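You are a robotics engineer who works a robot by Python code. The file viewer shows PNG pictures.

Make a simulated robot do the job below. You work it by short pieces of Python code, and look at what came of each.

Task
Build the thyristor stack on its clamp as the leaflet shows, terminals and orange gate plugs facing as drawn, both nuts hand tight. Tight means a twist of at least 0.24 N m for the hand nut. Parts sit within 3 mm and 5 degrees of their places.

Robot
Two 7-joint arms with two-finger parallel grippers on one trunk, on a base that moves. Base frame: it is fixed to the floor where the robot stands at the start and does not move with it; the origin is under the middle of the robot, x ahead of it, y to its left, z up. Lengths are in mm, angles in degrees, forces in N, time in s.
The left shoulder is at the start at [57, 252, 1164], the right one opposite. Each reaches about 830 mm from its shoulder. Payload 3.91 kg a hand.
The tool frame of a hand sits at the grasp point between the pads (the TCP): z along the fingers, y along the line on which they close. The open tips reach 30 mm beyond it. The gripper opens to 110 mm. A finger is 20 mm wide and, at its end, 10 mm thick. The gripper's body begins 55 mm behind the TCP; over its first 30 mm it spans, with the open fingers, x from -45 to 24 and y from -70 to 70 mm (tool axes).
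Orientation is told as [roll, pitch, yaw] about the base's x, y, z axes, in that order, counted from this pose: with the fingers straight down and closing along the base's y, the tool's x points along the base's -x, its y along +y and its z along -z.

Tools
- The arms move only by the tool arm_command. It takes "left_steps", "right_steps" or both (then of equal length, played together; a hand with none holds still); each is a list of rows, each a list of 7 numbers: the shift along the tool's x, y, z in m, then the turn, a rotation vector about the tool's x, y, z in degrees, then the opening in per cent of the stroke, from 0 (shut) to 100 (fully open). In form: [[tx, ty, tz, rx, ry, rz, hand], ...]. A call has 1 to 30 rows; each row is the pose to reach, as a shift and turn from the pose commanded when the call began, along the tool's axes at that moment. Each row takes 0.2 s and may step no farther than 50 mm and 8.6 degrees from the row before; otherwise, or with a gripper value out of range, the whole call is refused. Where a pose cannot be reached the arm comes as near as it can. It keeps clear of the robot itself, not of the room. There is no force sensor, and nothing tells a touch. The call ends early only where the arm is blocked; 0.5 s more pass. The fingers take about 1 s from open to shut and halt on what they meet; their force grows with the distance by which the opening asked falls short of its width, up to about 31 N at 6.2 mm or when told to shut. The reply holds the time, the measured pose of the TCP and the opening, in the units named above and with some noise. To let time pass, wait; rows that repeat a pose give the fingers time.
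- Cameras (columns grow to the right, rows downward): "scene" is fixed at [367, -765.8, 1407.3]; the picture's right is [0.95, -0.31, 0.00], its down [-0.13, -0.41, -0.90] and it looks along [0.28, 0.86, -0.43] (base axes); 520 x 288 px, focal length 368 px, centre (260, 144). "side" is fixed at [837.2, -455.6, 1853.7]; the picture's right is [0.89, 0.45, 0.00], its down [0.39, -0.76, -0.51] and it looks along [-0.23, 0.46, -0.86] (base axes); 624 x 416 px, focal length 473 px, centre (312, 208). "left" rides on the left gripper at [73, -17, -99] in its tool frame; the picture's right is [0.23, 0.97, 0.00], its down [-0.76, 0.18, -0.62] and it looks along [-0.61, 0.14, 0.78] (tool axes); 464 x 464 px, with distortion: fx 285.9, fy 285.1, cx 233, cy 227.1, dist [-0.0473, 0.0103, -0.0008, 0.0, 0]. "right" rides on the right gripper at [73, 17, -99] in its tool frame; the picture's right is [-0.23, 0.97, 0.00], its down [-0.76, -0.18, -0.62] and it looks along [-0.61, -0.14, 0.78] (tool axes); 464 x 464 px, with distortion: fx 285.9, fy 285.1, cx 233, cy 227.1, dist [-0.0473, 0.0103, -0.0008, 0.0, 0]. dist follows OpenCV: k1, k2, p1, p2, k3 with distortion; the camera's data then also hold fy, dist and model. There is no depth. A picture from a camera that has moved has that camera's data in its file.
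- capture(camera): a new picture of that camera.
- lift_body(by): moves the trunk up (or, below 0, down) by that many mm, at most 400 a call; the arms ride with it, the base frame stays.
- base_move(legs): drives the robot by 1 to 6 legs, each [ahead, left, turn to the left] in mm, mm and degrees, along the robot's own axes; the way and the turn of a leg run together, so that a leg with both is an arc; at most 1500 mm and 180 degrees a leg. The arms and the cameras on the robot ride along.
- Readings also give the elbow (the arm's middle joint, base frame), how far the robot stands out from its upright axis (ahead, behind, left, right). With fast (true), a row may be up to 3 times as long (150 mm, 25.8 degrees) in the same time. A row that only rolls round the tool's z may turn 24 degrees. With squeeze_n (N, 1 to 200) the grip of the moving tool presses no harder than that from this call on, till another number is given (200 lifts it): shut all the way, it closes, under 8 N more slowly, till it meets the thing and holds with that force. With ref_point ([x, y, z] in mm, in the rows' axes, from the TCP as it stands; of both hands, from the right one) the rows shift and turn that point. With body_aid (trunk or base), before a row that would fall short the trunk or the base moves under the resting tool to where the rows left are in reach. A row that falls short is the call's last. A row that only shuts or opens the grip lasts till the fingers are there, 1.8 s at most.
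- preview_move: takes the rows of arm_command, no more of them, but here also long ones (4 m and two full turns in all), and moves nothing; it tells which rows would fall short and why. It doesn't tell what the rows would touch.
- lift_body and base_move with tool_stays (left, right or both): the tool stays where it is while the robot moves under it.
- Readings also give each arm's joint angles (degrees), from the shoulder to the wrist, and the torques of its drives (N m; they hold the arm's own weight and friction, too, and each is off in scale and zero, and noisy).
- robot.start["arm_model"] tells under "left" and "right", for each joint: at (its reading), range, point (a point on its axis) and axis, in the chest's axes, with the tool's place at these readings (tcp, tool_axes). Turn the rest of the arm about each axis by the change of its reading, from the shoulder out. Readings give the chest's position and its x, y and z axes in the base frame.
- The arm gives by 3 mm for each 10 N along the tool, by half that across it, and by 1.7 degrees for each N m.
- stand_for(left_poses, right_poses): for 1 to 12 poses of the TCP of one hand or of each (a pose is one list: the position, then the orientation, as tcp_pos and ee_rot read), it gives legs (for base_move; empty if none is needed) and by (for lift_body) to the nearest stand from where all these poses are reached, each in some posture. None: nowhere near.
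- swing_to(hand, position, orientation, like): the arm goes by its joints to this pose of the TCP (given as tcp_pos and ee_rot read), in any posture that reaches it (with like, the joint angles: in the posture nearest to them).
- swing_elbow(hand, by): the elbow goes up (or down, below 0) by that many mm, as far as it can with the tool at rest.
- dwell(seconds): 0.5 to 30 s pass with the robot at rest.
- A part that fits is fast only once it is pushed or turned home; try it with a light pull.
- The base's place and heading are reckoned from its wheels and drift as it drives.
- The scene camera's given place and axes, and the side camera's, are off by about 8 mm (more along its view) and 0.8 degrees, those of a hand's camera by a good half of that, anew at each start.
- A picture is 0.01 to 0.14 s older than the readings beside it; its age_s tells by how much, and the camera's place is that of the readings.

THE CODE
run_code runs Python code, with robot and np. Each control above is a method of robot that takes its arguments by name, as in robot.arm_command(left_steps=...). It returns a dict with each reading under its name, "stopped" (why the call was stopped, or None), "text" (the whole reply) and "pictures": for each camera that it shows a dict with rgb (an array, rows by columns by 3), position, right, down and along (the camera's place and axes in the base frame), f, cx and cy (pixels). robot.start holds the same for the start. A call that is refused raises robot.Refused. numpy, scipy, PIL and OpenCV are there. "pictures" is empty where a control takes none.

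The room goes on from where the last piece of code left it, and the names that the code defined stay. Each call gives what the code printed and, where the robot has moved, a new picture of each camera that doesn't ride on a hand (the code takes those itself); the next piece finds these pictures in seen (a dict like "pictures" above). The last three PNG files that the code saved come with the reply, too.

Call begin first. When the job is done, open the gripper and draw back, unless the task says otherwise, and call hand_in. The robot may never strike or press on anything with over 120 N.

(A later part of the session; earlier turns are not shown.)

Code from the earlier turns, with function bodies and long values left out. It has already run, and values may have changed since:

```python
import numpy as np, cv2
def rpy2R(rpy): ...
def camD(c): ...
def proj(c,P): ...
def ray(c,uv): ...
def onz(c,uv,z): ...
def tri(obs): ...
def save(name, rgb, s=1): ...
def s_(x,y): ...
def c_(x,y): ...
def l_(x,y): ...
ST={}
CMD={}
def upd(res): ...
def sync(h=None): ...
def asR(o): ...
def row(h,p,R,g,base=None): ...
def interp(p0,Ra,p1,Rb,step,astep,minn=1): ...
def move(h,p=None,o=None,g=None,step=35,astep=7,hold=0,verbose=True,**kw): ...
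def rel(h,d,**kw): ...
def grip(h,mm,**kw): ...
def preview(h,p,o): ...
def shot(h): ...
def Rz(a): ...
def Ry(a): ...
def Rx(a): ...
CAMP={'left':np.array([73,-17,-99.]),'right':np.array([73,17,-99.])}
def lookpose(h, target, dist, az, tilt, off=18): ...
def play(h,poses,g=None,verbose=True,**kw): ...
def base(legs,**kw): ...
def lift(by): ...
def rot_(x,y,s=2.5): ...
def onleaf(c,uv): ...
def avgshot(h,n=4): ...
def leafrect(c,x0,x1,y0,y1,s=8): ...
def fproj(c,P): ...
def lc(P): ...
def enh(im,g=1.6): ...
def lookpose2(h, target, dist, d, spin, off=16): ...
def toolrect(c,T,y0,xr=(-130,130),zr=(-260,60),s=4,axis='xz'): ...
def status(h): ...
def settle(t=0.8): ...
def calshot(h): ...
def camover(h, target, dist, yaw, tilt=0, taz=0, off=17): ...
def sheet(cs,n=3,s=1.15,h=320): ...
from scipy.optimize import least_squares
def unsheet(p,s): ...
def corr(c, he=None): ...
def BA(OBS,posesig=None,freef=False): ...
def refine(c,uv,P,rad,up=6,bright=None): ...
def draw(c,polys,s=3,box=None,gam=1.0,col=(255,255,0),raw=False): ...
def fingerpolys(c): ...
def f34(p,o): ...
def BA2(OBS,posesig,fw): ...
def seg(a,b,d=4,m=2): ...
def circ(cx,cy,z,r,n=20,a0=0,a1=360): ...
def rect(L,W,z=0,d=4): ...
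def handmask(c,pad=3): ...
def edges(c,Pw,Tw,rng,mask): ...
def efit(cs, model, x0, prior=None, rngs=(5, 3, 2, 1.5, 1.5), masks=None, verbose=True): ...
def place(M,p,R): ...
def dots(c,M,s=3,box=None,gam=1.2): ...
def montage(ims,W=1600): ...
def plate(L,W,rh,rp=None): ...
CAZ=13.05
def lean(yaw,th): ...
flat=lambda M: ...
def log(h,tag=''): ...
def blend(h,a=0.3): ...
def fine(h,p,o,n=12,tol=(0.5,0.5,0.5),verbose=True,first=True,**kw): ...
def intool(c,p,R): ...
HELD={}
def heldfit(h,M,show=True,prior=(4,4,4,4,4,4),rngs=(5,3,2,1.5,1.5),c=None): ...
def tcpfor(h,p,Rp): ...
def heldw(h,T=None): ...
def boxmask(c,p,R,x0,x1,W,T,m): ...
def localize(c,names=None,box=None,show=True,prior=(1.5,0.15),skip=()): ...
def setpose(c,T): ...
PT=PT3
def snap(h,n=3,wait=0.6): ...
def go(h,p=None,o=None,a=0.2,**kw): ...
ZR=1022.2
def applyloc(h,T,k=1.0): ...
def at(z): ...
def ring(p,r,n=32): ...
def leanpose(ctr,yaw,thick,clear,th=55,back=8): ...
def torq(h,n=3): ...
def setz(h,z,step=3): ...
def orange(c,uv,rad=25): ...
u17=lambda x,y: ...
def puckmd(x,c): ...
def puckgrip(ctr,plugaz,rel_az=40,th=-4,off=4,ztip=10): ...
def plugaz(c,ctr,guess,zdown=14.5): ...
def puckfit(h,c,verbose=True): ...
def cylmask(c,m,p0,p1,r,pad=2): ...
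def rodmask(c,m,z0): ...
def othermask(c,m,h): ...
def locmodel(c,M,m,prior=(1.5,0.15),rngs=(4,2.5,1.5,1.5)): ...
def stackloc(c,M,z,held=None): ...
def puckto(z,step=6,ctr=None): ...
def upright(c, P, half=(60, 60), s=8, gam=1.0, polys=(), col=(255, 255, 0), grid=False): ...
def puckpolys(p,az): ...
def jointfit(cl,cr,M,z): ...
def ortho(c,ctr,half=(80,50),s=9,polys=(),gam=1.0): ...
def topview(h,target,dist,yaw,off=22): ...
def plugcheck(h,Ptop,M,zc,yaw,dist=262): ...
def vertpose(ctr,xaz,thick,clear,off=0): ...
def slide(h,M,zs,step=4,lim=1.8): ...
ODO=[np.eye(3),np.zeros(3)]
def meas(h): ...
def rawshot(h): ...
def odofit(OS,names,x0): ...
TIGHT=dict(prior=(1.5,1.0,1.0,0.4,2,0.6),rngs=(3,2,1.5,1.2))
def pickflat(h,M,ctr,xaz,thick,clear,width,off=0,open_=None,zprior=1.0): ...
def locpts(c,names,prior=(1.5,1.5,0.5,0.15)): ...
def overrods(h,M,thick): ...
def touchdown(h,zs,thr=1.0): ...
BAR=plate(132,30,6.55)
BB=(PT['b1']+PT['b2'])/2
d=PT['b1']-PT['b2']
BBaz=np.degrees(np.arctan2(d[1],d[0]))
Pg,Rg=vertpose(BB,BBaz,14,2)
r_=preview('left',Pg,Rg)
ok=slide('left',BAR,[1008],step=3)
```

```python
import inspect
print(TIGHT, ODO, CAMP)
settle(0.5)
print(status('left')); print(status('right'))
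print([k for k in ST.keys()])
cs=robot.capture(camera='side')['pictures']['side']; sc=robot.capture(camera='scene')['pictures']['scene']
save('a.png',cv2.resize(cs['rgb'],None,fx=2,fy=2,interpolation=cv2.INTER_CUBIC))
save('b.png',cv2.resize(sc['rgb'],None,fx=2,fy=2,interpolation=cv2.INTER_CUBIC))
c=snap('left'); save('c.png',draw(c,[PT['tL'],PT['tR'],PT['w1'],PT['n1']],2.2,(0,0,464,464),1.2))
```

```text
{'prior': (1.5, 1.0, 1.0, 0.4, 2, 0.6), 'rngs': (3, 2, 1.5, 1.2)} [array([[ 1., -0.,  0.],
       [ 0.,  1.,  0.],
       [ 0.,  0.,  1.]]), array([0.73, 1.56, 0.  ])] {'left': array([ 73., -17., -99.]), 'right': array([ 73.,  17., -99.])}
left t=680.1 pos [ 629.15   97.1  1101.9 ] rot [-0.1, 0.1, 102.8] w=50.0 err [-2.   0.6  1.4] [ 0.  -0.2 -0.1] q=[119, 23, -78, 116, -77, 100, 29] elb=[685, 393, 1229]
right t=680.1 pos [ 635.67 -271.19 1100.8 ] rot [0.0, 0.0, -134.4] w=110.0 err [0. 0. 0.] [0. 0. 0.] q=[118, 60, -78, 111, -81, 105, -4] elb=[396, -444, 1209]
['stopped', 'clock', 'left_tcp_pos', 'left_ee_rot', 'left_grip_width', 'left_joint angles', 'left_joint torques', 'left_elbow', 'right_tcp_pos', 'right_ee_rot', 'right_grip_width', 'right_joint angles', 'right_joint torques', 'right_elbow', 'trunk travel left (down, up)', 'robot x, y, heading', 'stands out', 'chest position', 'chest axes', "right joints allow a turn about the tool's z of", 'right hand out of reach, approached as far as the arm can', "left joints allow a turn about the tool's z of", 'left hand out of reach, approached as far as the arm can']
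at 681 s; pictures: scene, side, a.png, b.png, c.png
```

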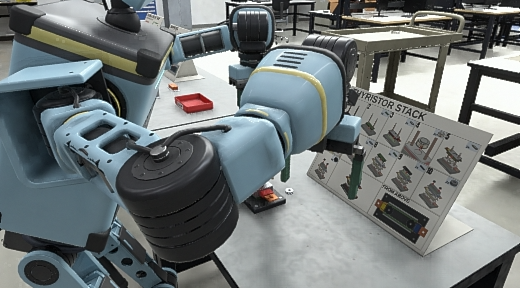

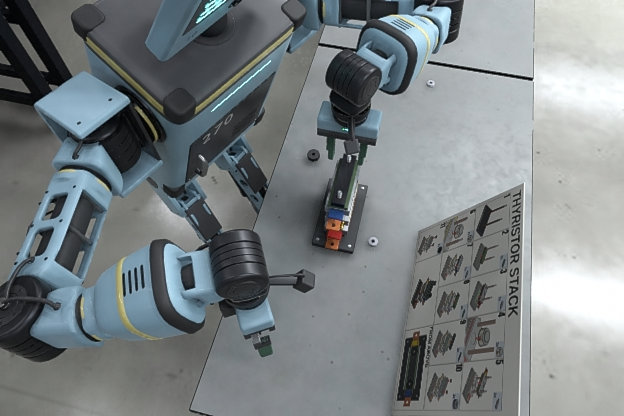

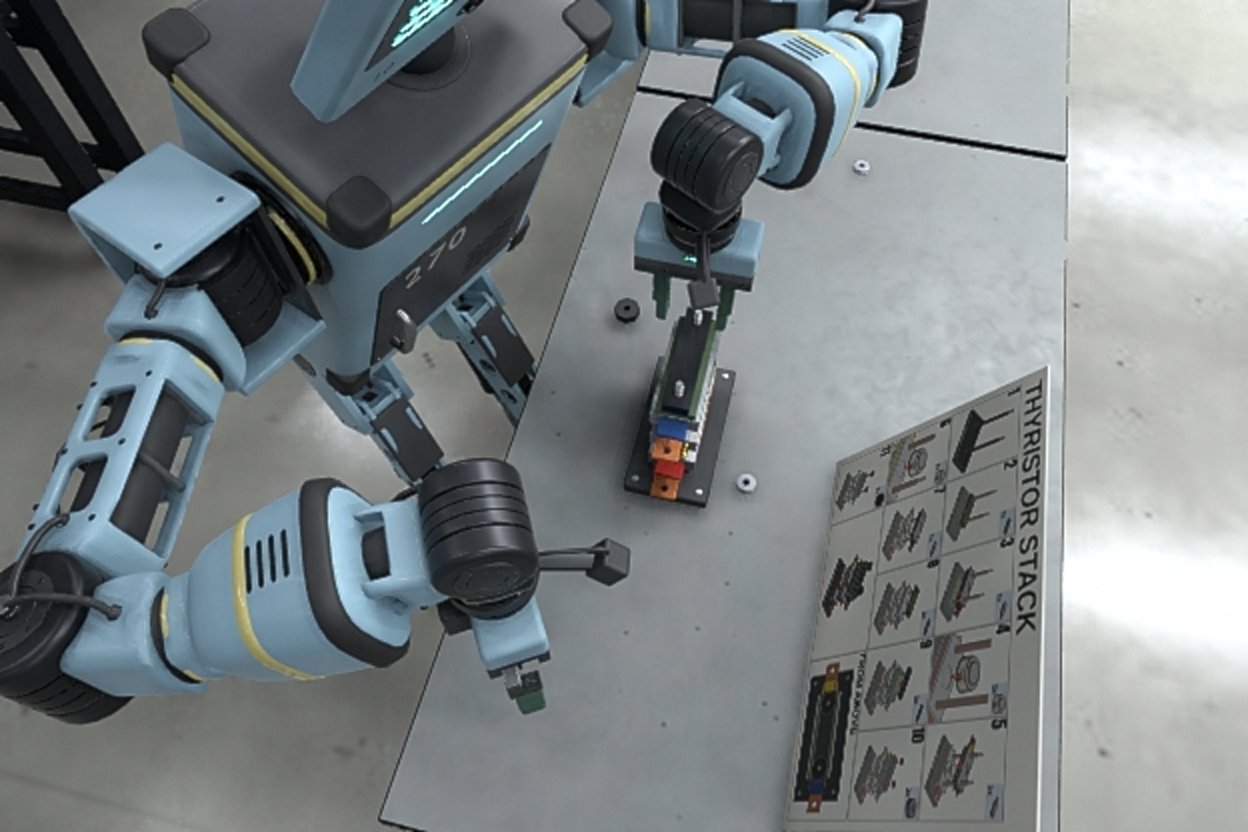

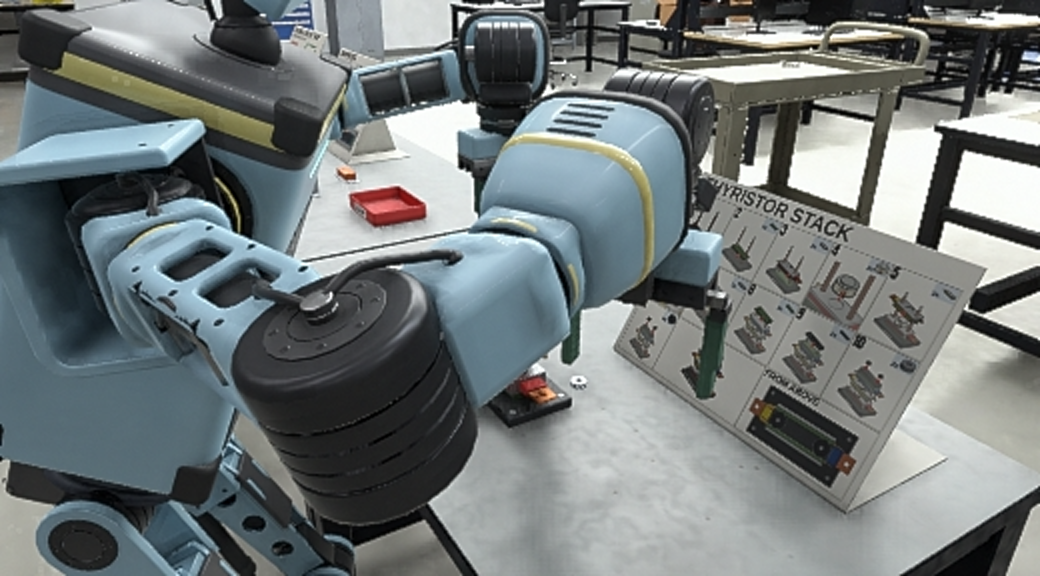

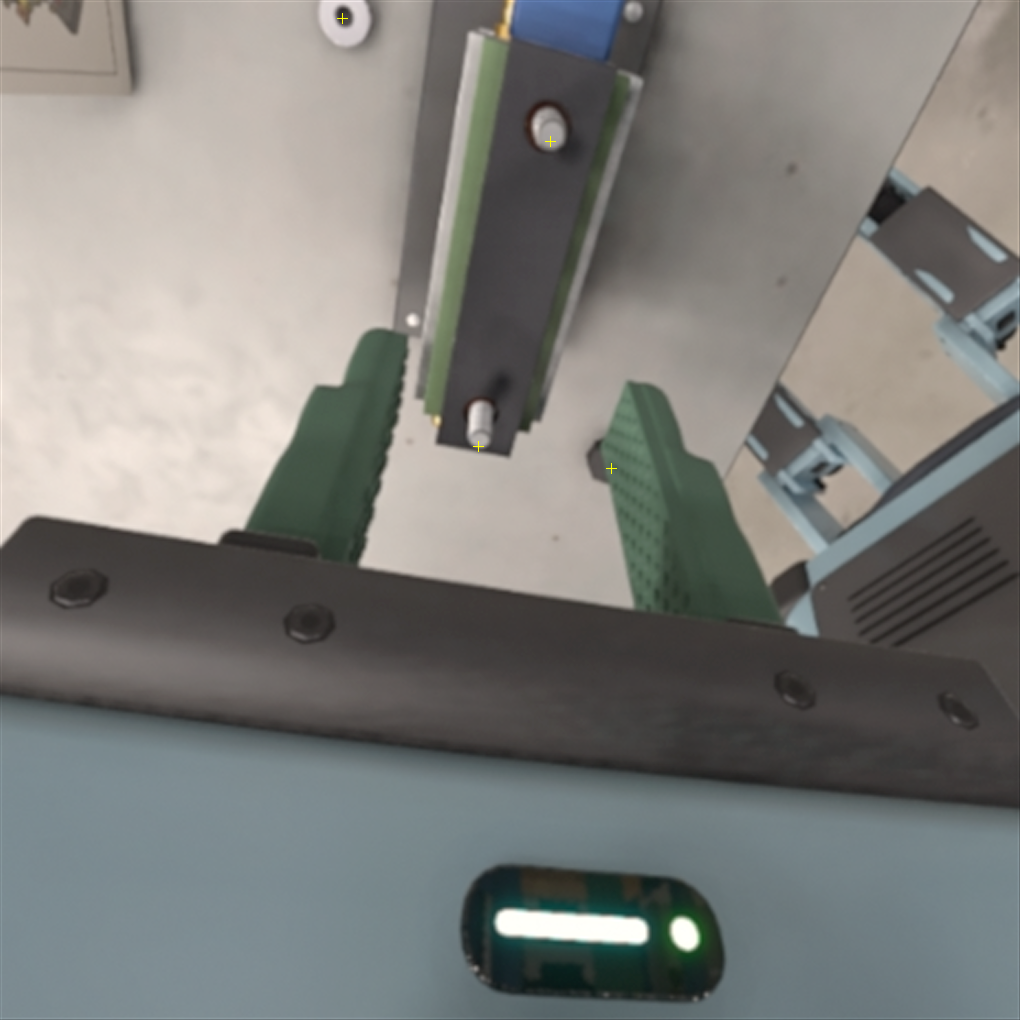

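```python
h='left'
def vp(yaw): return rpy2R([0,0,yaw])
def yawof(h):
    R=CMD[h][1]; return np.degrees(np.arctan2(R[1,0],R[0,0]))-180
def roll(h,deg,dz=0,step=20,g=None,verbose=False):
    # pure roll about world z (deg>0 anticlockwise from above), with dz rise in all
    p,R=CMD[h]; n=max(1,int(np.ceil(abs(deg)/step)))
    poses=[(p+[0,0,dz*(i+1)/n],Rz(deg*(i+1)/n)@R) for i in range(n)]
    return play(h,poses,g=g,verbose=verbose)
blend(h,0.3)
move(h,np.r_[PT['tL'][:2],1100],vp(103)); move(h,np.r_[PT['tL'][:2],1060],vp(103),step=10)
c=snap(h); print(status(h))
T=locpts(c,['tL','tR'])
save('a.png',draw(c,[PT['tL'],PT['tR']],3,(0,0,464,330),1.2))
```

```text
left t=681.5 pos [ 619.75  144.18 1101.4 ] rot [-0.1, 0.1, 102.8] w=50.0 err [-0.8  0.4  1.4] [-0.1 -0.1 -0.1] q=[119, 31, -77, 124, -76, 100, 29] elb=[672, 438, 1232]
left t=682.6 pos [ 618.96  143.58 1058.9 ] rot [-0.1, 0.0, 102.8] w=50.0 err [-1.6 -0.2 -1.1] [ 0.  -0.1 -0.1] q=[114, 31, -80, 126, -82, 98, 29] elb=[677, 441, 1206]
left t=683.2 pos [ 619.06  143.58 1059.2 ] rot [-0.1, 0.1, 102.8] w=50.0 err [-1.5 -0.2 -0.8] [-0.1 -0.1 -0.1] q=[114, 31, -80, 126, -82, 98, 29] elb=[677, 441, 1206]
loc [ 0.18  0.14  0.    0.   -0.   -0.  ] {'tL': 0.0} tips [0.19 0.15 0.  ] [0.19 0.15 0.  ]
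at 683 s; pictures: scene, side, a.png
```

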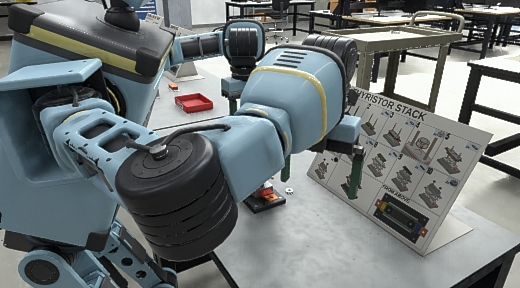

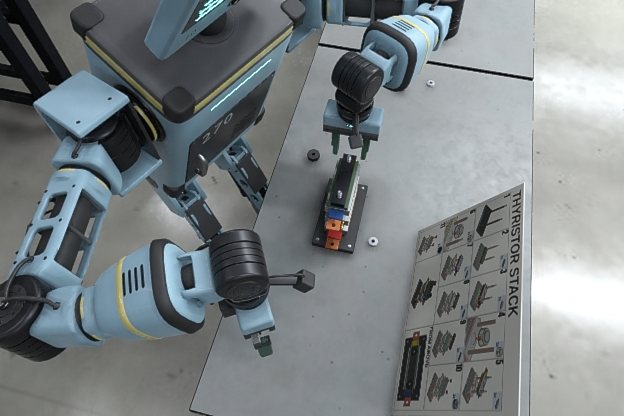

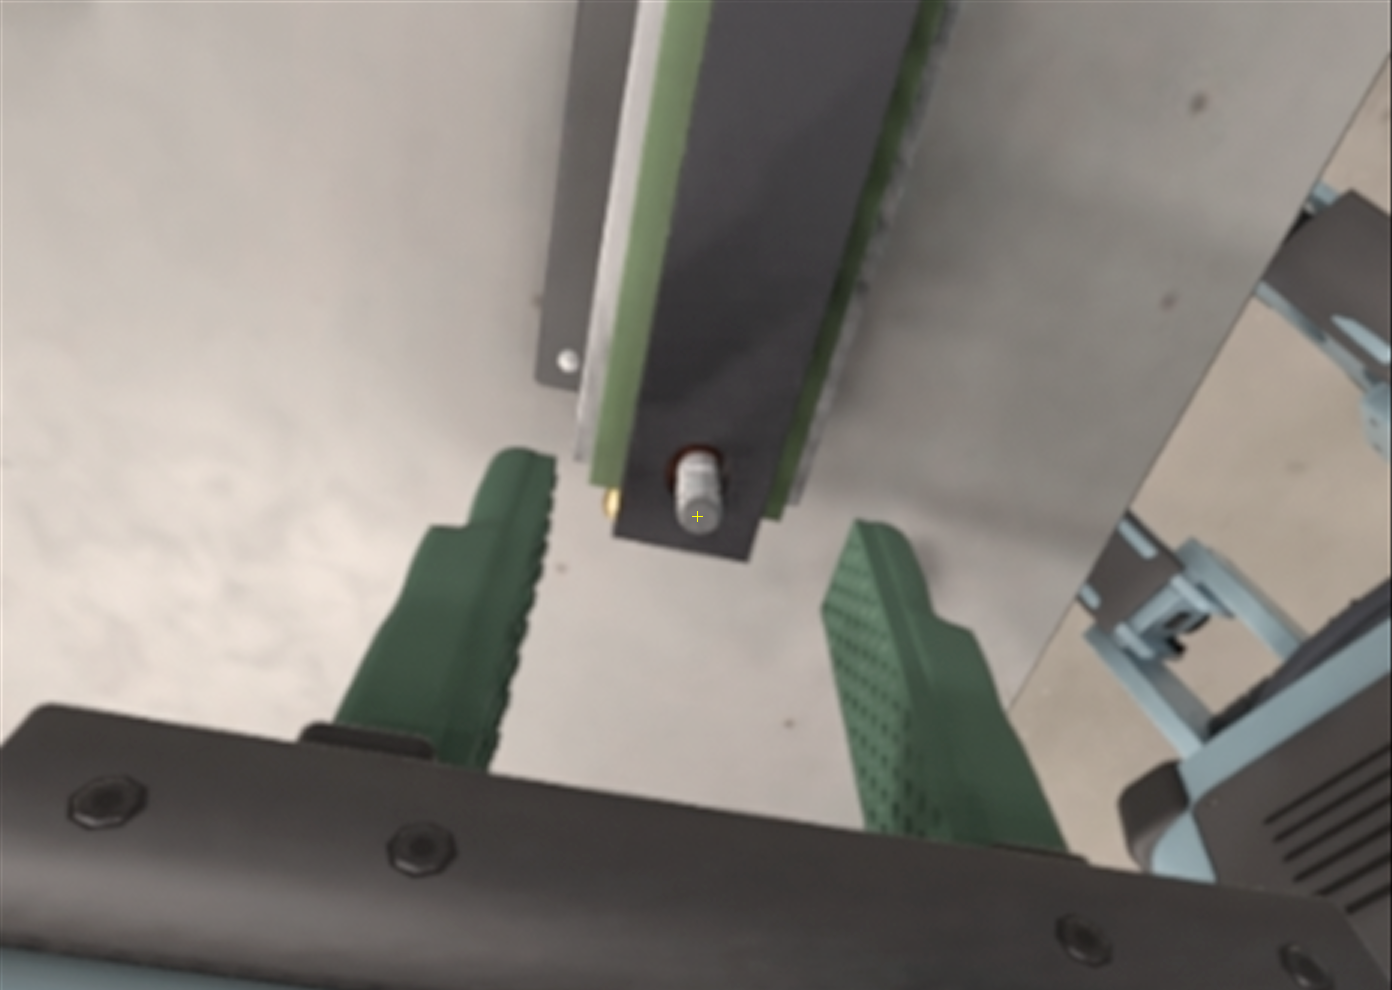

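```python
def tipfit(c,P,rad=3.3):
    uv=fproj(corr(c),P)[0]
    for i in range(3): uv=refine(c,uv,P,rad)
    return uv
def crop(c,uv,half=22,s=9,gam=1.1,polys=()):
    return draw(c,list(polys),s,(uv[0]-half,uv[1]-half,uv[0]+half,uv[1]+half),gam)
move(h,np.r_[PT['tL'][:2],1046],vp(103),step=5)
obs=[];ims=[]
for d in [0,90,-90,-90,-80,80,90]:
    if d: roll(h,d)
    c=snap(h); uv=tipfit(c,PT['tL']); P=onz(corr(c),uv,ZR); P=np.ravel(P)
    print(round(yawof(h)),uv,'world',P-PT['tL'],'tool',CMD[h][1].T@(P-CMD[h][0]),'read',meas(h)[0]-CMD[h][0],np.round(ST['left_joint angles'],1))
    obs.append((c,uv)); ims.append(crop(c,uv,polys=[ring(P,3.3),ring(P,4)]))
save('a.png',montage(ims))
```

```text
left t=684.2 pos [ 620.46  143.28 1046.  ] rot [-0.1, 0.1, 102.8] w=50.0 err [-0.1 -0.5  0. ] [-0.1 -0.1 -0.1] q=[113, 31, -81, 126, -84, 97, 29] elb=[676, 443, 1197]
-257 [232.48 186.69] world [-0.35  0.84  0.  ] tool [-0.9   0.15 23.8 ] read [-0.23 -0.36  0.1 ] [113.   31.4 -81.4 126.1 -83.6  96.7  29.1]
-167 [230.08 185.69] world [-0.84  1.    0.  ] tool [-0.59 -1.17 23.8 ] read [-0.23 -0.46  0.2 ] [117.2  31.8 -85.2 126.2 -82.   93.4 119. ]
-257 [231.98 185.59] world [0.16 0.37 0.  ] tool [-0.32 -0.24 23.8 ] read [ 0.47 -0.56 -0.1 ] [113.1  31.4 -80.9 126.2 -83.3  97.1  29.3]
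-347 [232.38 183.89] world [-0.61 -0.41  0.  ] tool [ 0.69 -0.26 23.8 ] read [ 0.47  0.14 -1.7 ] [110.7  31.2 -78.3 126.3 -84.2  99.4 -60.4]
-67 [229.78 184.39] world [-1.41 -0.47  0.  ] tool [ 0.12 -1.48 23.8 ] read [ 0.47 -0.16 -1.6 ] [ 111.7   31.4  -79.4  126.2  -83.7   98.4 -140.5]
-347 [233.13 183.84] world [-0.8  -0.08  0.  ] tool [ 0.8  0.1 23.8] read [ 0.37 -0.26  0.7 ] [114.5  31.5 -81.6 126.3 -82.7  96.6 -60.7]
-257 [232.83 184.84] world [-0.04 -0.21  0.  ] tool [ 0.2   0.08 23.8 ] read [ 0.17 -0.36  1.  ] [117.6  31.8 -85.4 126.1 -81.4  93.4  28.8]
at 697 s; pictures: scene, side, a.png
```

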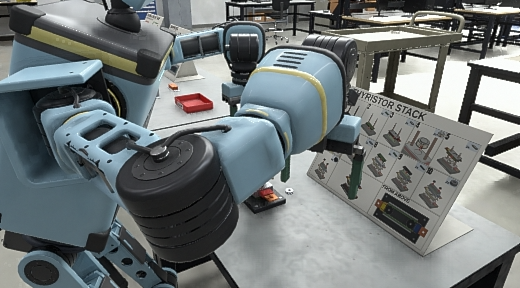

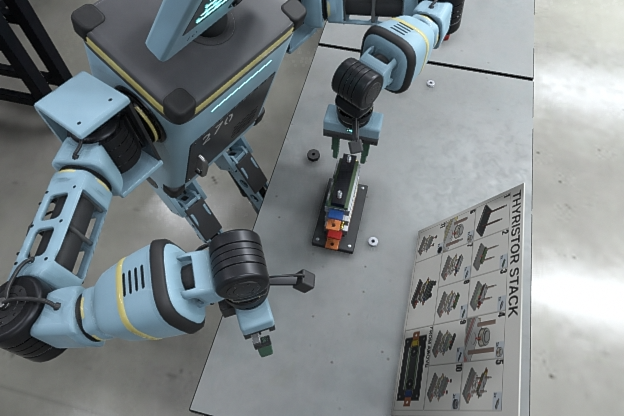

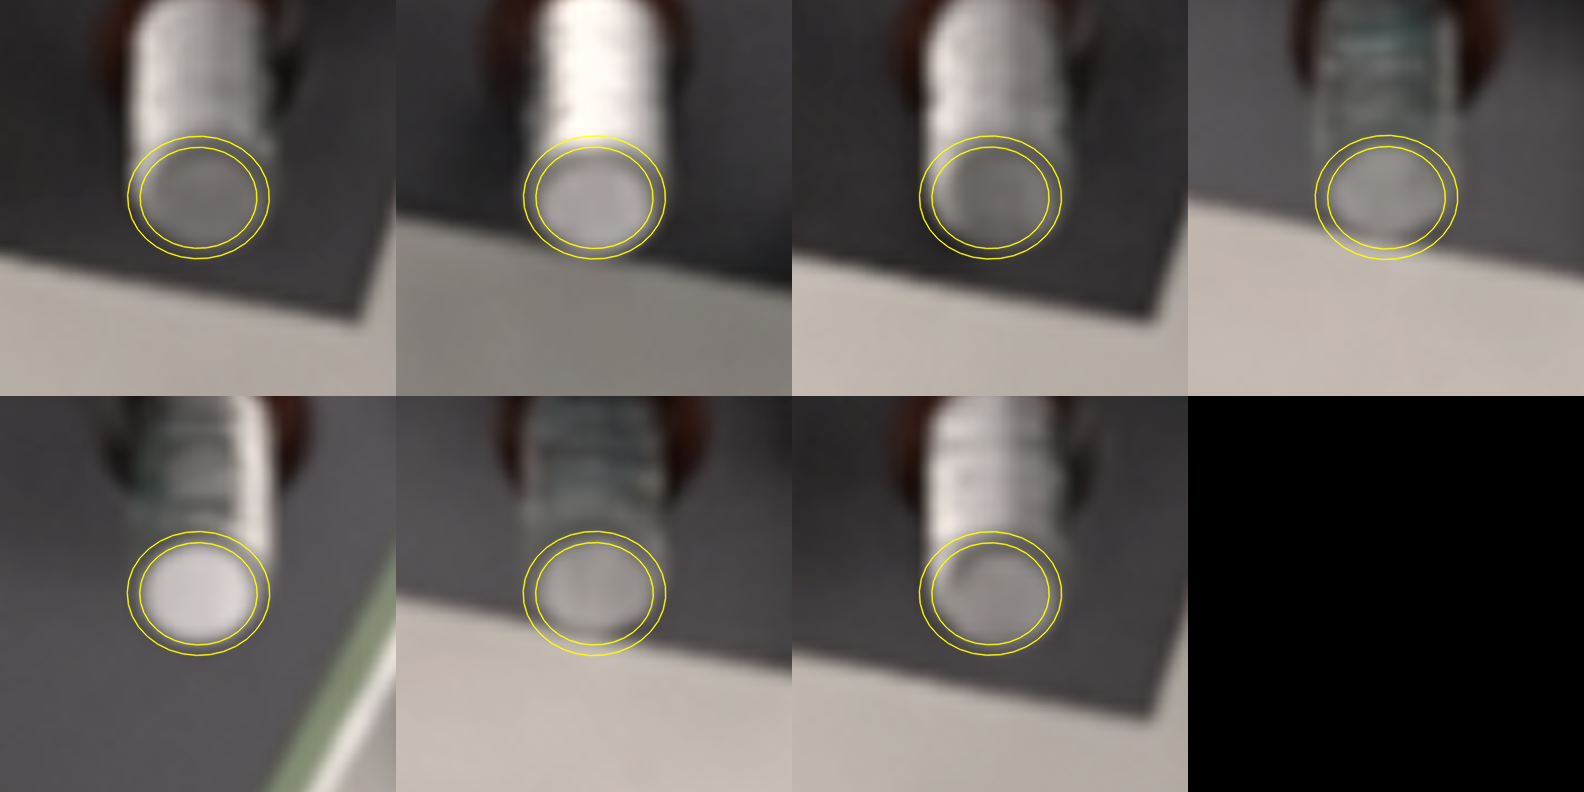

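```python
YB=-0.7   # tool-y bias of the left camera near the finger tips
move(h,np.r_[PT['tL'][:2],1110],vp(103),step=20)
print(preview(h,np.r_[PT['w2'][:2],870],vp(130)))
go(h,np.r_[PT['w2'][:2],1080],vp(130),a=0.3)
go(h,np.r_[PT['w2'][:2],960],vp(130),a=0.3)
go(h,np.r_[PT['w2'][:2],895],vp(130),a=0.3,step=15)
c=snap(h); uv=fproj(corr(c),PT['w2'])[0]
save('a.png',draw(c,[PT['w2']],3,(0,0,464,330),1.0))
save('b.png',crop(c,uv,40,12,1.0,[ring(PT['w2'],12),ring(PT['w2'],4.25)]))
```

```text
left t=697.7 pos [ 620.46  142.68 1109.3 ] rot [0.1, -0.2, 103.0] w=50.0 err [-0.1 -1.1 -0.7] [0.2 0.1 0.1] q=[125, 31, -80, 123, -72, 97, 28] elb=[671, 440, 1251]
every row is in reach
{'stopped': None, 'text': 'every row is in reach', 'every row is in reach': '', 'pictures': {}}
left t=701.0 pos [ 672.72  615.09 1080.8 ] rot [0.2, 0.1, 130.0] w=50.0 err [-3.3 -2.   0.8] [-0.2  0.1  0.1] q=[117, 101, -78, 109, -85, 106, -30] elb=[388, 684, 1184]
left t=702.3 pos [674.12 618.79 958.8 ] rot [0.2, 0.0, 130.0] w=50.0 err [-1.9  1.7 -1.2] [-0.1  0.2  0.1] q=[108, 103, -92, 110, -91, 84, -31] elb=[376, 686, 1181]
left t=703.7 pos [677.12 616.   893.6 ] rot [0.2, 0.0, 130.0] w=50.0 err [ 1.1 -1.1 -1.4] [-0.1  0.2  0.1] q=[102, 100, -98, 108, -94, 72, -30] elb=[394, 687, 1181]
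at 704 s; pictures: scene, side, a.png, b.png
```

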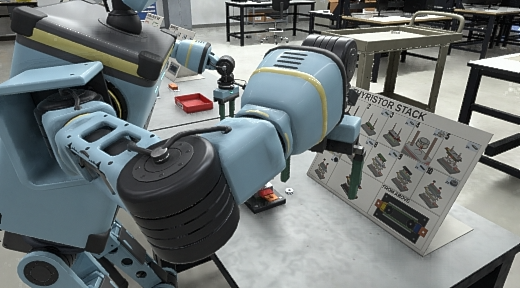

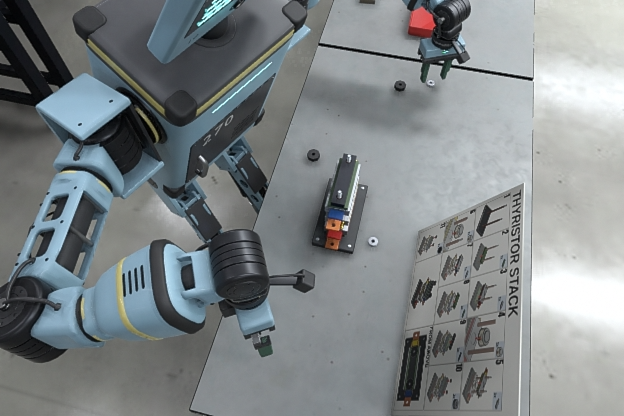

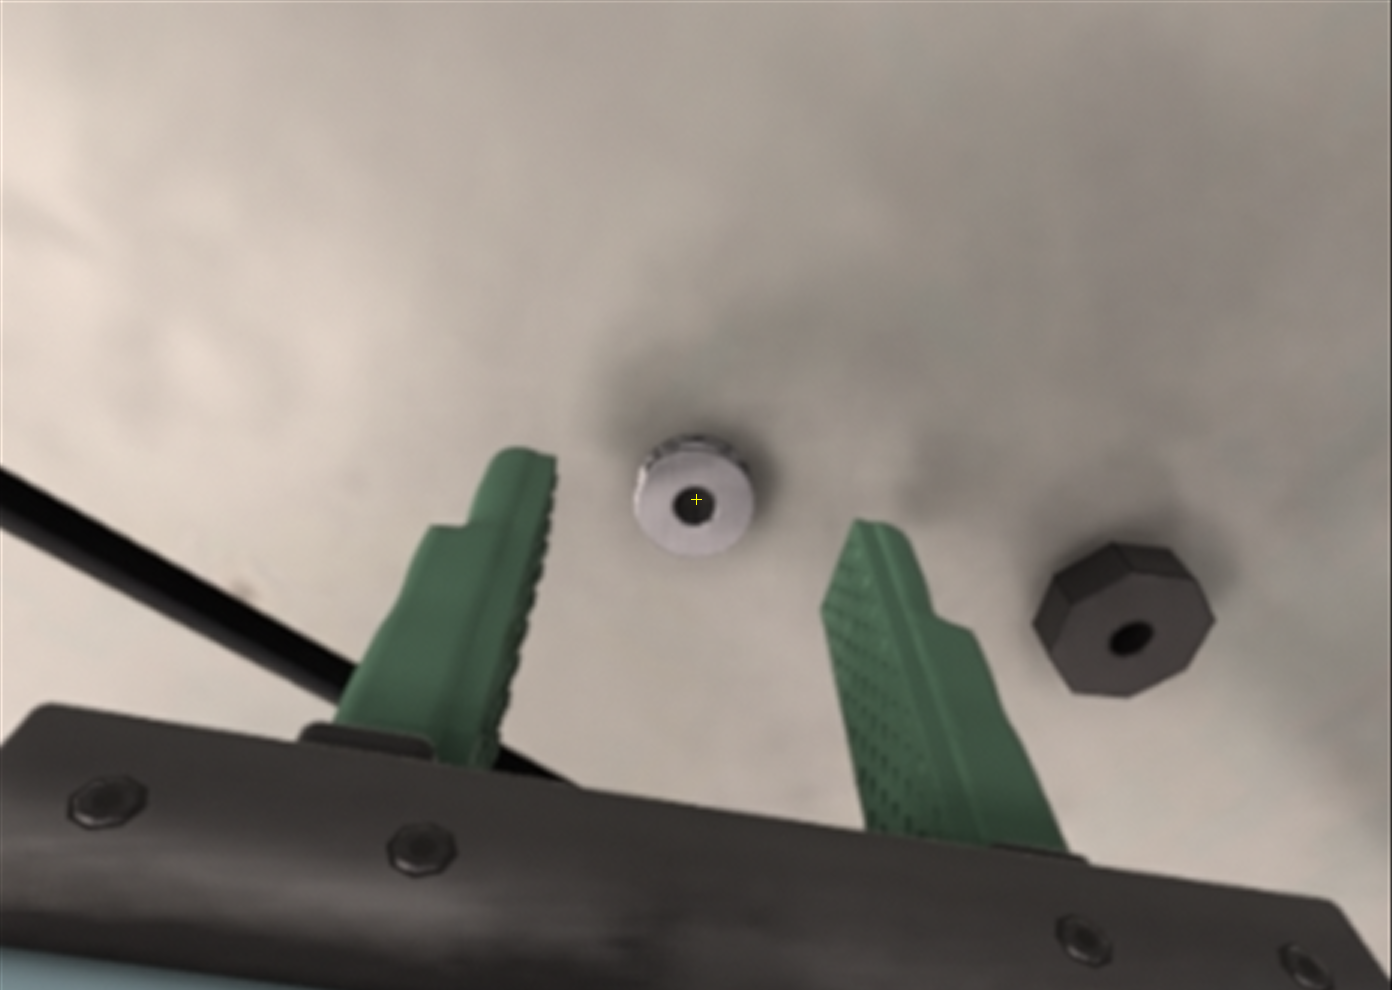

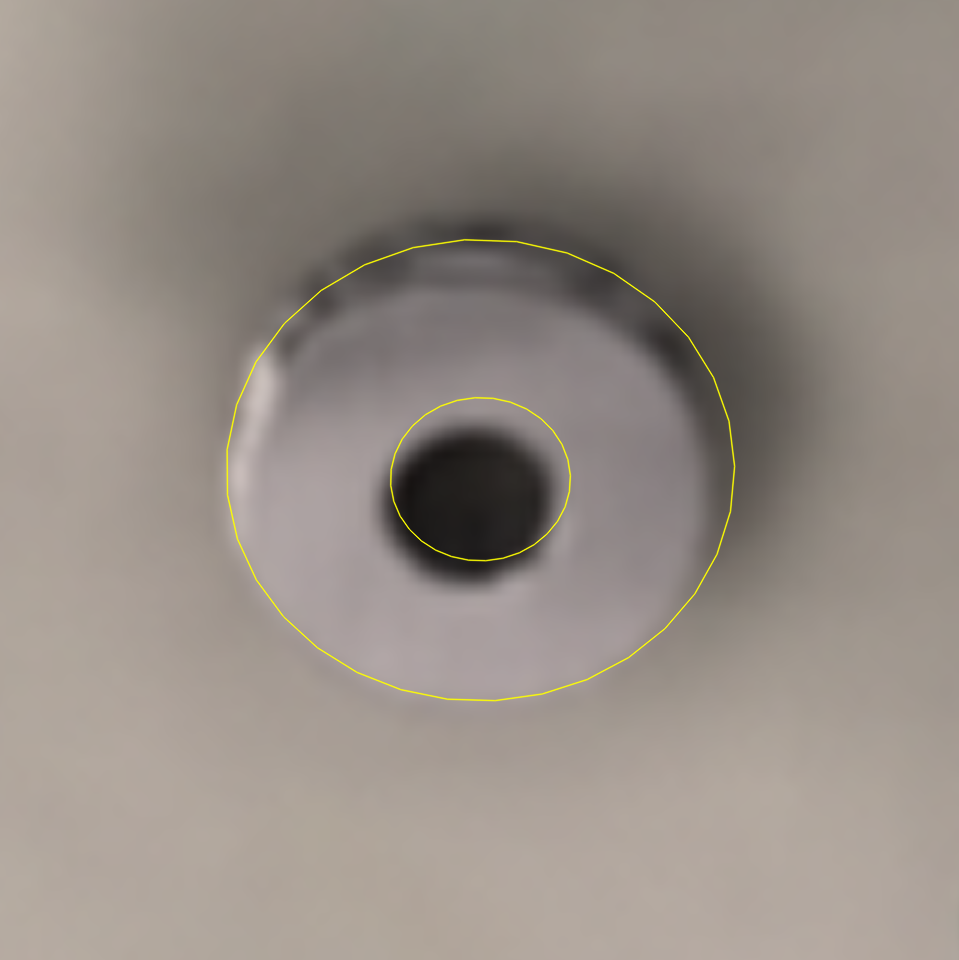

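```python
def holefit(c,P,rad=4.15):
    uv=fproj(corr(c),P)[0]
    for i in range(4): uv=refine(c,uv,P,rad)
    return uv
def axisfit(obs,P0,zp=5):
    # world point from several rolls, with a free tool-y bias
    def f(x):
        r=[fproj(corr(c),x[:3]+c['tcp'][1][:,1]*x[3])[0]-uv for c,uv in obs]
        return np.r_[np.ravel(r)/0.6,(x[2]-P0[2])/zp,(x[3]-YB)/0.5]
    s=least_squares(f,np.r_[P0,YB]); print('axisfit',s.x,'res px',np.round(s.fun[:-2]*0.6,1)); return s.x[:3]
move(h,CMD[h][0]-[0,0,10],CMD[h][1],step=5)
obs=[];ims=[]
for d in [0,-90,90,90,90,-90,-90]:
    if d: roll(h,d)
    c=snap(h); uv=holefit(c,PT['w2']); P=np.ravel(onz(corr(c),uv,PT['w2'][2]))
    print(round(yawof(h)),uv,'world',P,'tool',CMD[h][1].T@(P-CMD[h][0]),'read',meas(h)[0]-CMD[h][0])
    obs.append((c,uv)); ims.append(crop(c,uv,33,6,polys=[ring(P,4.15),ring(P,11.5)]))
Pw=axisfit(obs,PT['w2'])
save('a.png',montage(ims))
```

```text
left t=705.0 pos [678.02 617.7  886.5 ] rot [0.1, 0.0, 130.0] w=50.0 err [1.7 0.9 1.9] [-0.   0.   0.1] q=[102, 99, -99, 107, -94, 71, -30] elb=[395, 684, 1178]
-230 [233.06 176.45] world [675.06 617.33 849.22] tool [-1.26  0.62 35.36] read [1.55 0.81 1.82]
-320 [235.86 171.91] world [674.07 616.82 849.22] tool [ 1.74  1.47 35.36] read [0.55 0.51 1.32]
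-230 [232.71 175.15] world [675.8  617.01 849.22] tool [-0.53  0.26 35.36] read [-0.05  0.91 -0.08]
-140 [227.89 171.67] world [675.36 619.46 849.22] tool [ 0.95 -2.73 35.35] read [0.65 1.61 0.62]
-50 [231.39 167.77] world [673.   618.67 849.22] tool [ 3.61 -1.41 35.36] read [0.25 1.61 0.62]
-140 [229.24 171.77] world [675.9  618.97 849.22] tool [ 1.05 -2.01 35.36] read [0.05 1.41 1.22]
-230 [233.56 172.95] world [676.58 615.84 849.22] tool [ 0.86  0.41 35.36] read [-0.35  1.01  2.92]
axisfit [674.55 617.8  846.2   -0.06] res px [-0.3 -1.6  0.2 -0.9  0.1 -0.3  0.6  0.3  0.3  0.3 -0.7  0.2 -0.8  1.9]
at 718 s; pictures: scene, side, a.png
```

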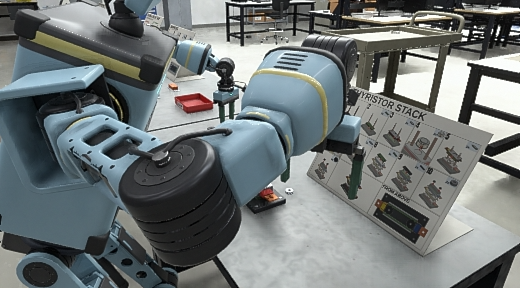

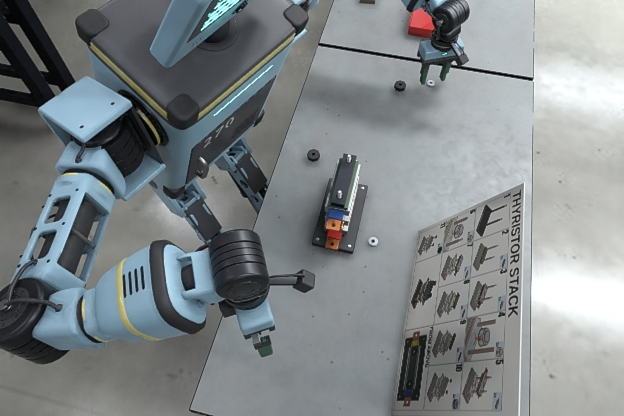

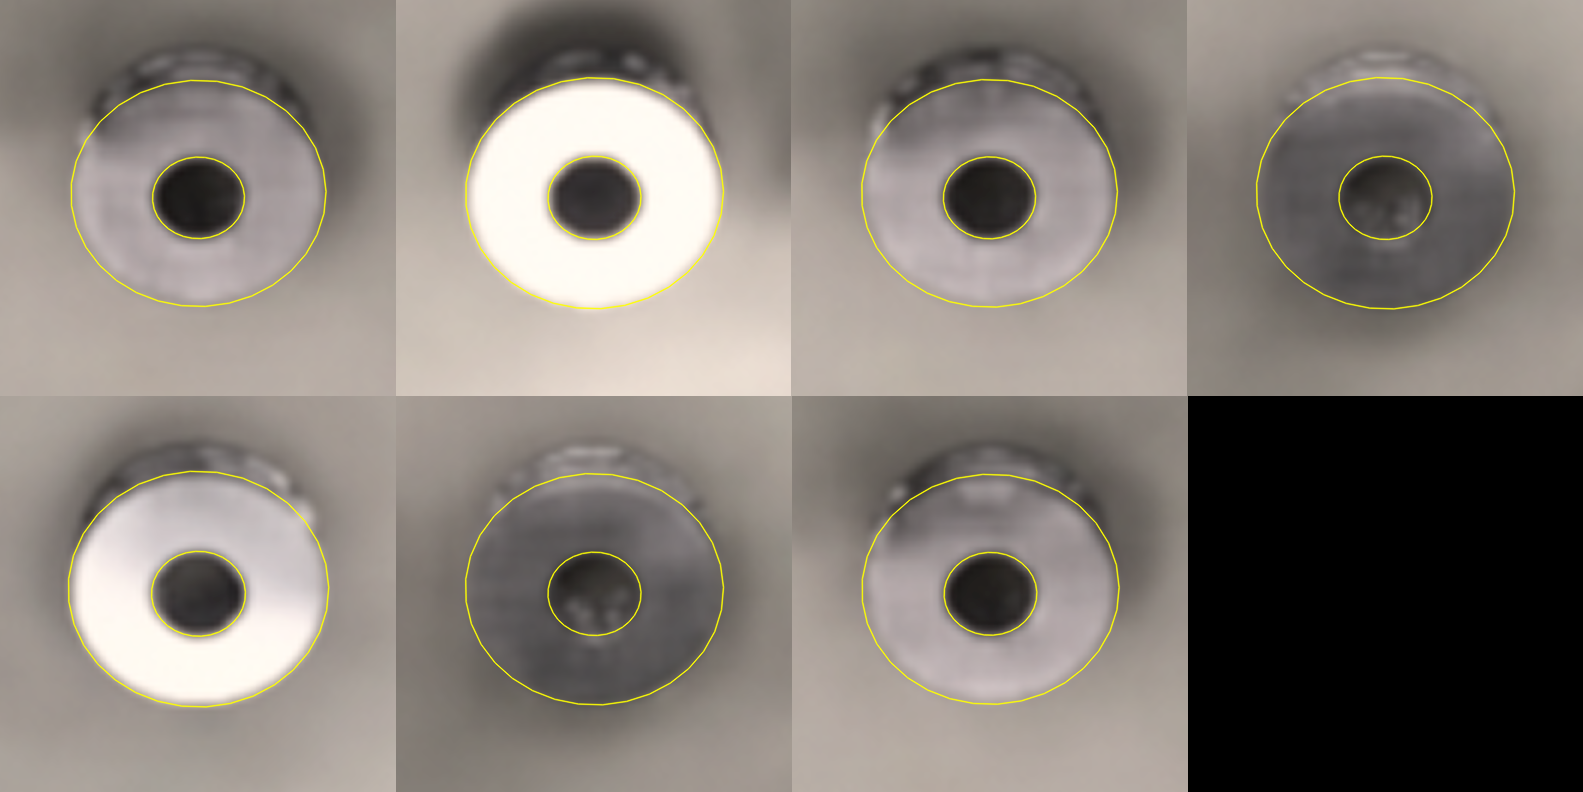

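```python
WM=np.vstack([circ(0,0,0,11.5,36),circ(0,0,0,4.1,20)])
def wfit(c,P,zp=0.01,show=True,M=None,rngs=(3,2,1.5,1.2)):
    M=WM if M is None else M
    md=lambda x,c:place(M,x[:3],np.eye(3))
    x=efit([c],md,np.array(P,float),[5,5,zp],rngs=rngs,masks=[handmask(c,1)],verbose=False)
    t=c['tcp'][1].T@(x-c['tcp'][0]); print('part',x,'in tool',t,'w',c['w'])
    uv=fproj(corr(c),x)[0]
    return x,t,dots(c,md(x,c),7,(uv[0]-50,uv[1]-40,uv[0]+50,uv[1]+40),1.1)
grip(h,40)
move(h,np.r_[Pw[:2],876],CMD[h][1],step=4)
c=snap(h); x,t,im=wfit(c,Pw); x2,t2,_=wfit(c,Pw,5)
move(h,np.r_[CMD[h][0][:2]+0.7*(x[:2]-CMD[h][0][:2]),869.8],CMD[h][1],step=2)
c=snap(h); x,t,im2=wfit(c,Pw); x2,t2,_=wfit(c,Pw,5)
print(ST['left_joint torques'])
save('a.png',montage([im,im2]))
```

```text
left t=718.4 pos [676.02 617.79 887.6 ] rot [-0.1, 0.1, 130.0] w=39.9 err [-0.3  1.   3. ] [ 0.  -0.2  0.1] q=[94, 100, -91, 108, -93, 70, -30] elb=[395, 686, 1181]
left t=719.4 pos [675.92 618.09 876.1 ] rot [-0.1, 0.1, 130.0] w=39.9 err [1.4 0.3 0.1] [ 0.  -0.2  0.1] q=[93, 100, -92, 108, -94, 68, -30] elb=[399, 685, 1185]
part [674.43 617.71 846.2 ] in tool [-0.01  0.12 29.8 ] w 39.9
part [672.97 618.62 843.07] in tool [-1.65  0.65 32.93] w 39.9
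left t=721.1 pos [676.92 618.7  869.3 ] rot [-0.1, 0.1, 130.1] w=39.9 err [ 2.5  1.  -0.5] [ 0.  -0.2  0.2] q=[92, 99, -92, 107, -94, 67, -30] elb=[400, 683, 1179]
part [673.48 618.02 846.2 ] in tool [-0.85  0.55 23.6 ] w 39.9
part [672.01 618.88 843.01] in tool [-2.46  1.12 26.8 ] w 39.9
[6.82, 7.9, 5.89, 0.84, -0.1, -0.05, 0.05]
at 722 s; pictures: scene, side, a.png
```

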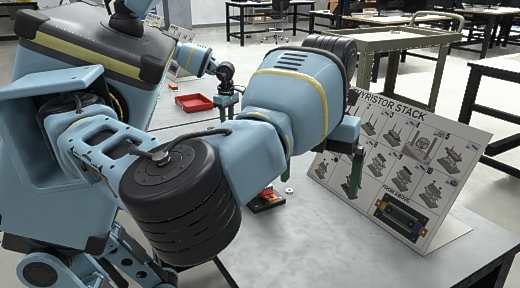

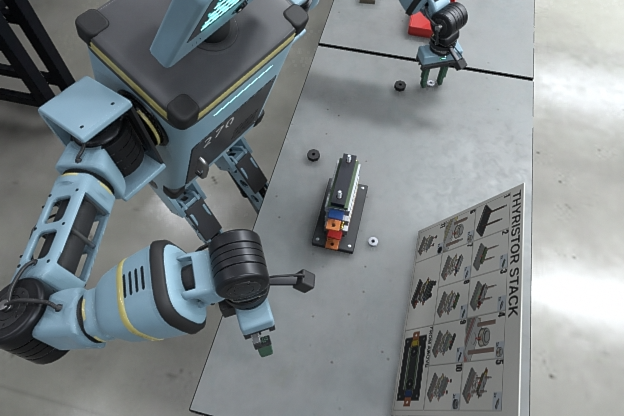

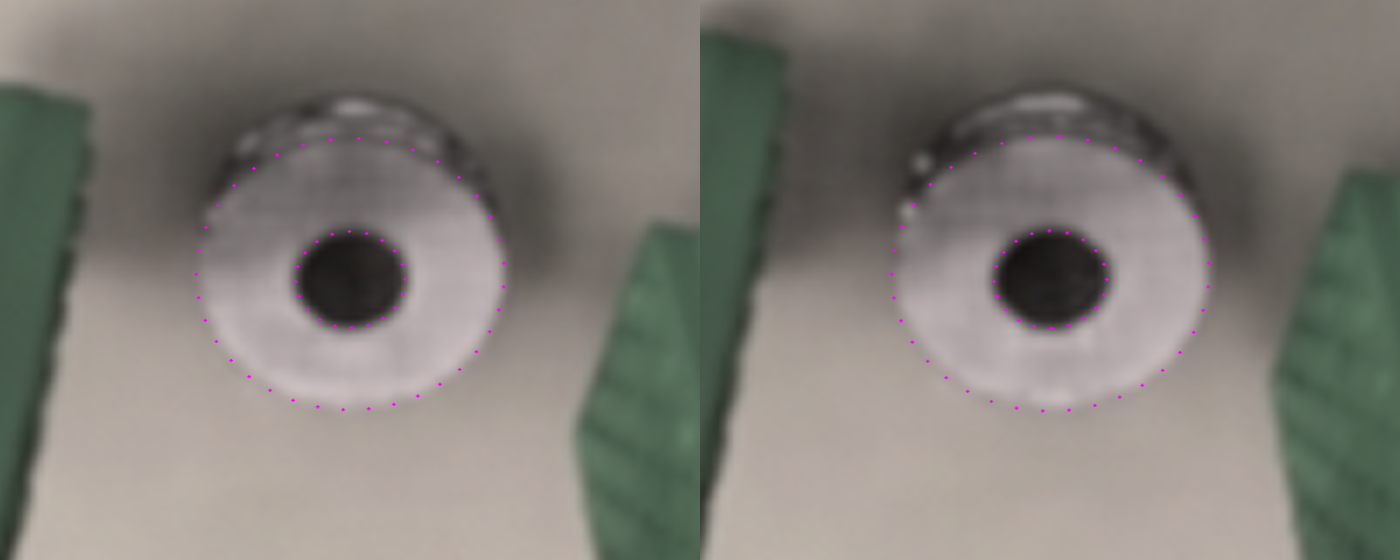

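```python
WM=np.vstack([circ(0,0,0,11.25,36),circ(0,0,0,4.1,20)])
move(h,CMD[h][0]+0.4*(x-CMD[h][0])*[1,1,0],CMD[h][1],step=2)
c=snap(h); x,t,im0=wfit(c,Pw)
grip(h,26); grip(h,0)
c=snap(h); x,t,im=wfit(c,Pw)
rel(h,[0,0,15],step=3)
c=snap(h); x,t,im2=wfit(c,x+[0,0,15]); x2,t2,_=wfit(c,x,5)
HELD[h]=(t,CMD[h][1].T)
save('a.png',montage([im,im2]))
```

```text
left t=722.2 pos [674.72 618.49 870.5 ] rot [-0.1, 0.1, 130.1] w=39.9 err [0.6 0.6 0.7] [ 0.  -0.2  0.2] q=[92, 99, -92, 108, -94, 67, -30] elb=[398, 684, 1180]
part [674.2  617.58 846.2 ] in tool [ 0.29  0.06 23.6 ] w 39.9
left t=723.6 pos [674.62 618.39 870.4 ] rot [-0.1, 0.1, 130.1] w=25.8 err [0.5 0.5 0.6] [ 0.  -0.2  0.2] q=[92, 99, -92, 108, -94, 67, -30] elb=[398, 684, 1180]
left t=724.4 pos [674.62 618.49 870.3 ] rot [-0.1, 0.1, 130.1] w=21.6 err [0.5 0.6 0.5] [ 0.  -0.2  0.2] q=[92, 99, -92, 108, -94, 67, -30] elb=[398, 684, 1180]
part [674.28 617.79 846.2 ] in tool [ 0.18 -0.15 23.6 ] w 21.6
left t=726.5 pos [675.42 618.59 886.  ] rot [-0.1, 0.1, 130.1] w=21.6 err [1.3 0.7 1.2] [ 0.  -0.2  0.2] q=[93, 100, -90, 108, -93, 70, -30] elb=[395, 683, 1185]
part [674.53 617.65 861.2 ] in tool [ 0.46 -0.25 23.6 ] w 21.6
part [677.07 615.75 867.06] in tool [ 3.54 -0.96 17.74] w 21.6
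at 727 s; pictures: scene, side, a.png
```

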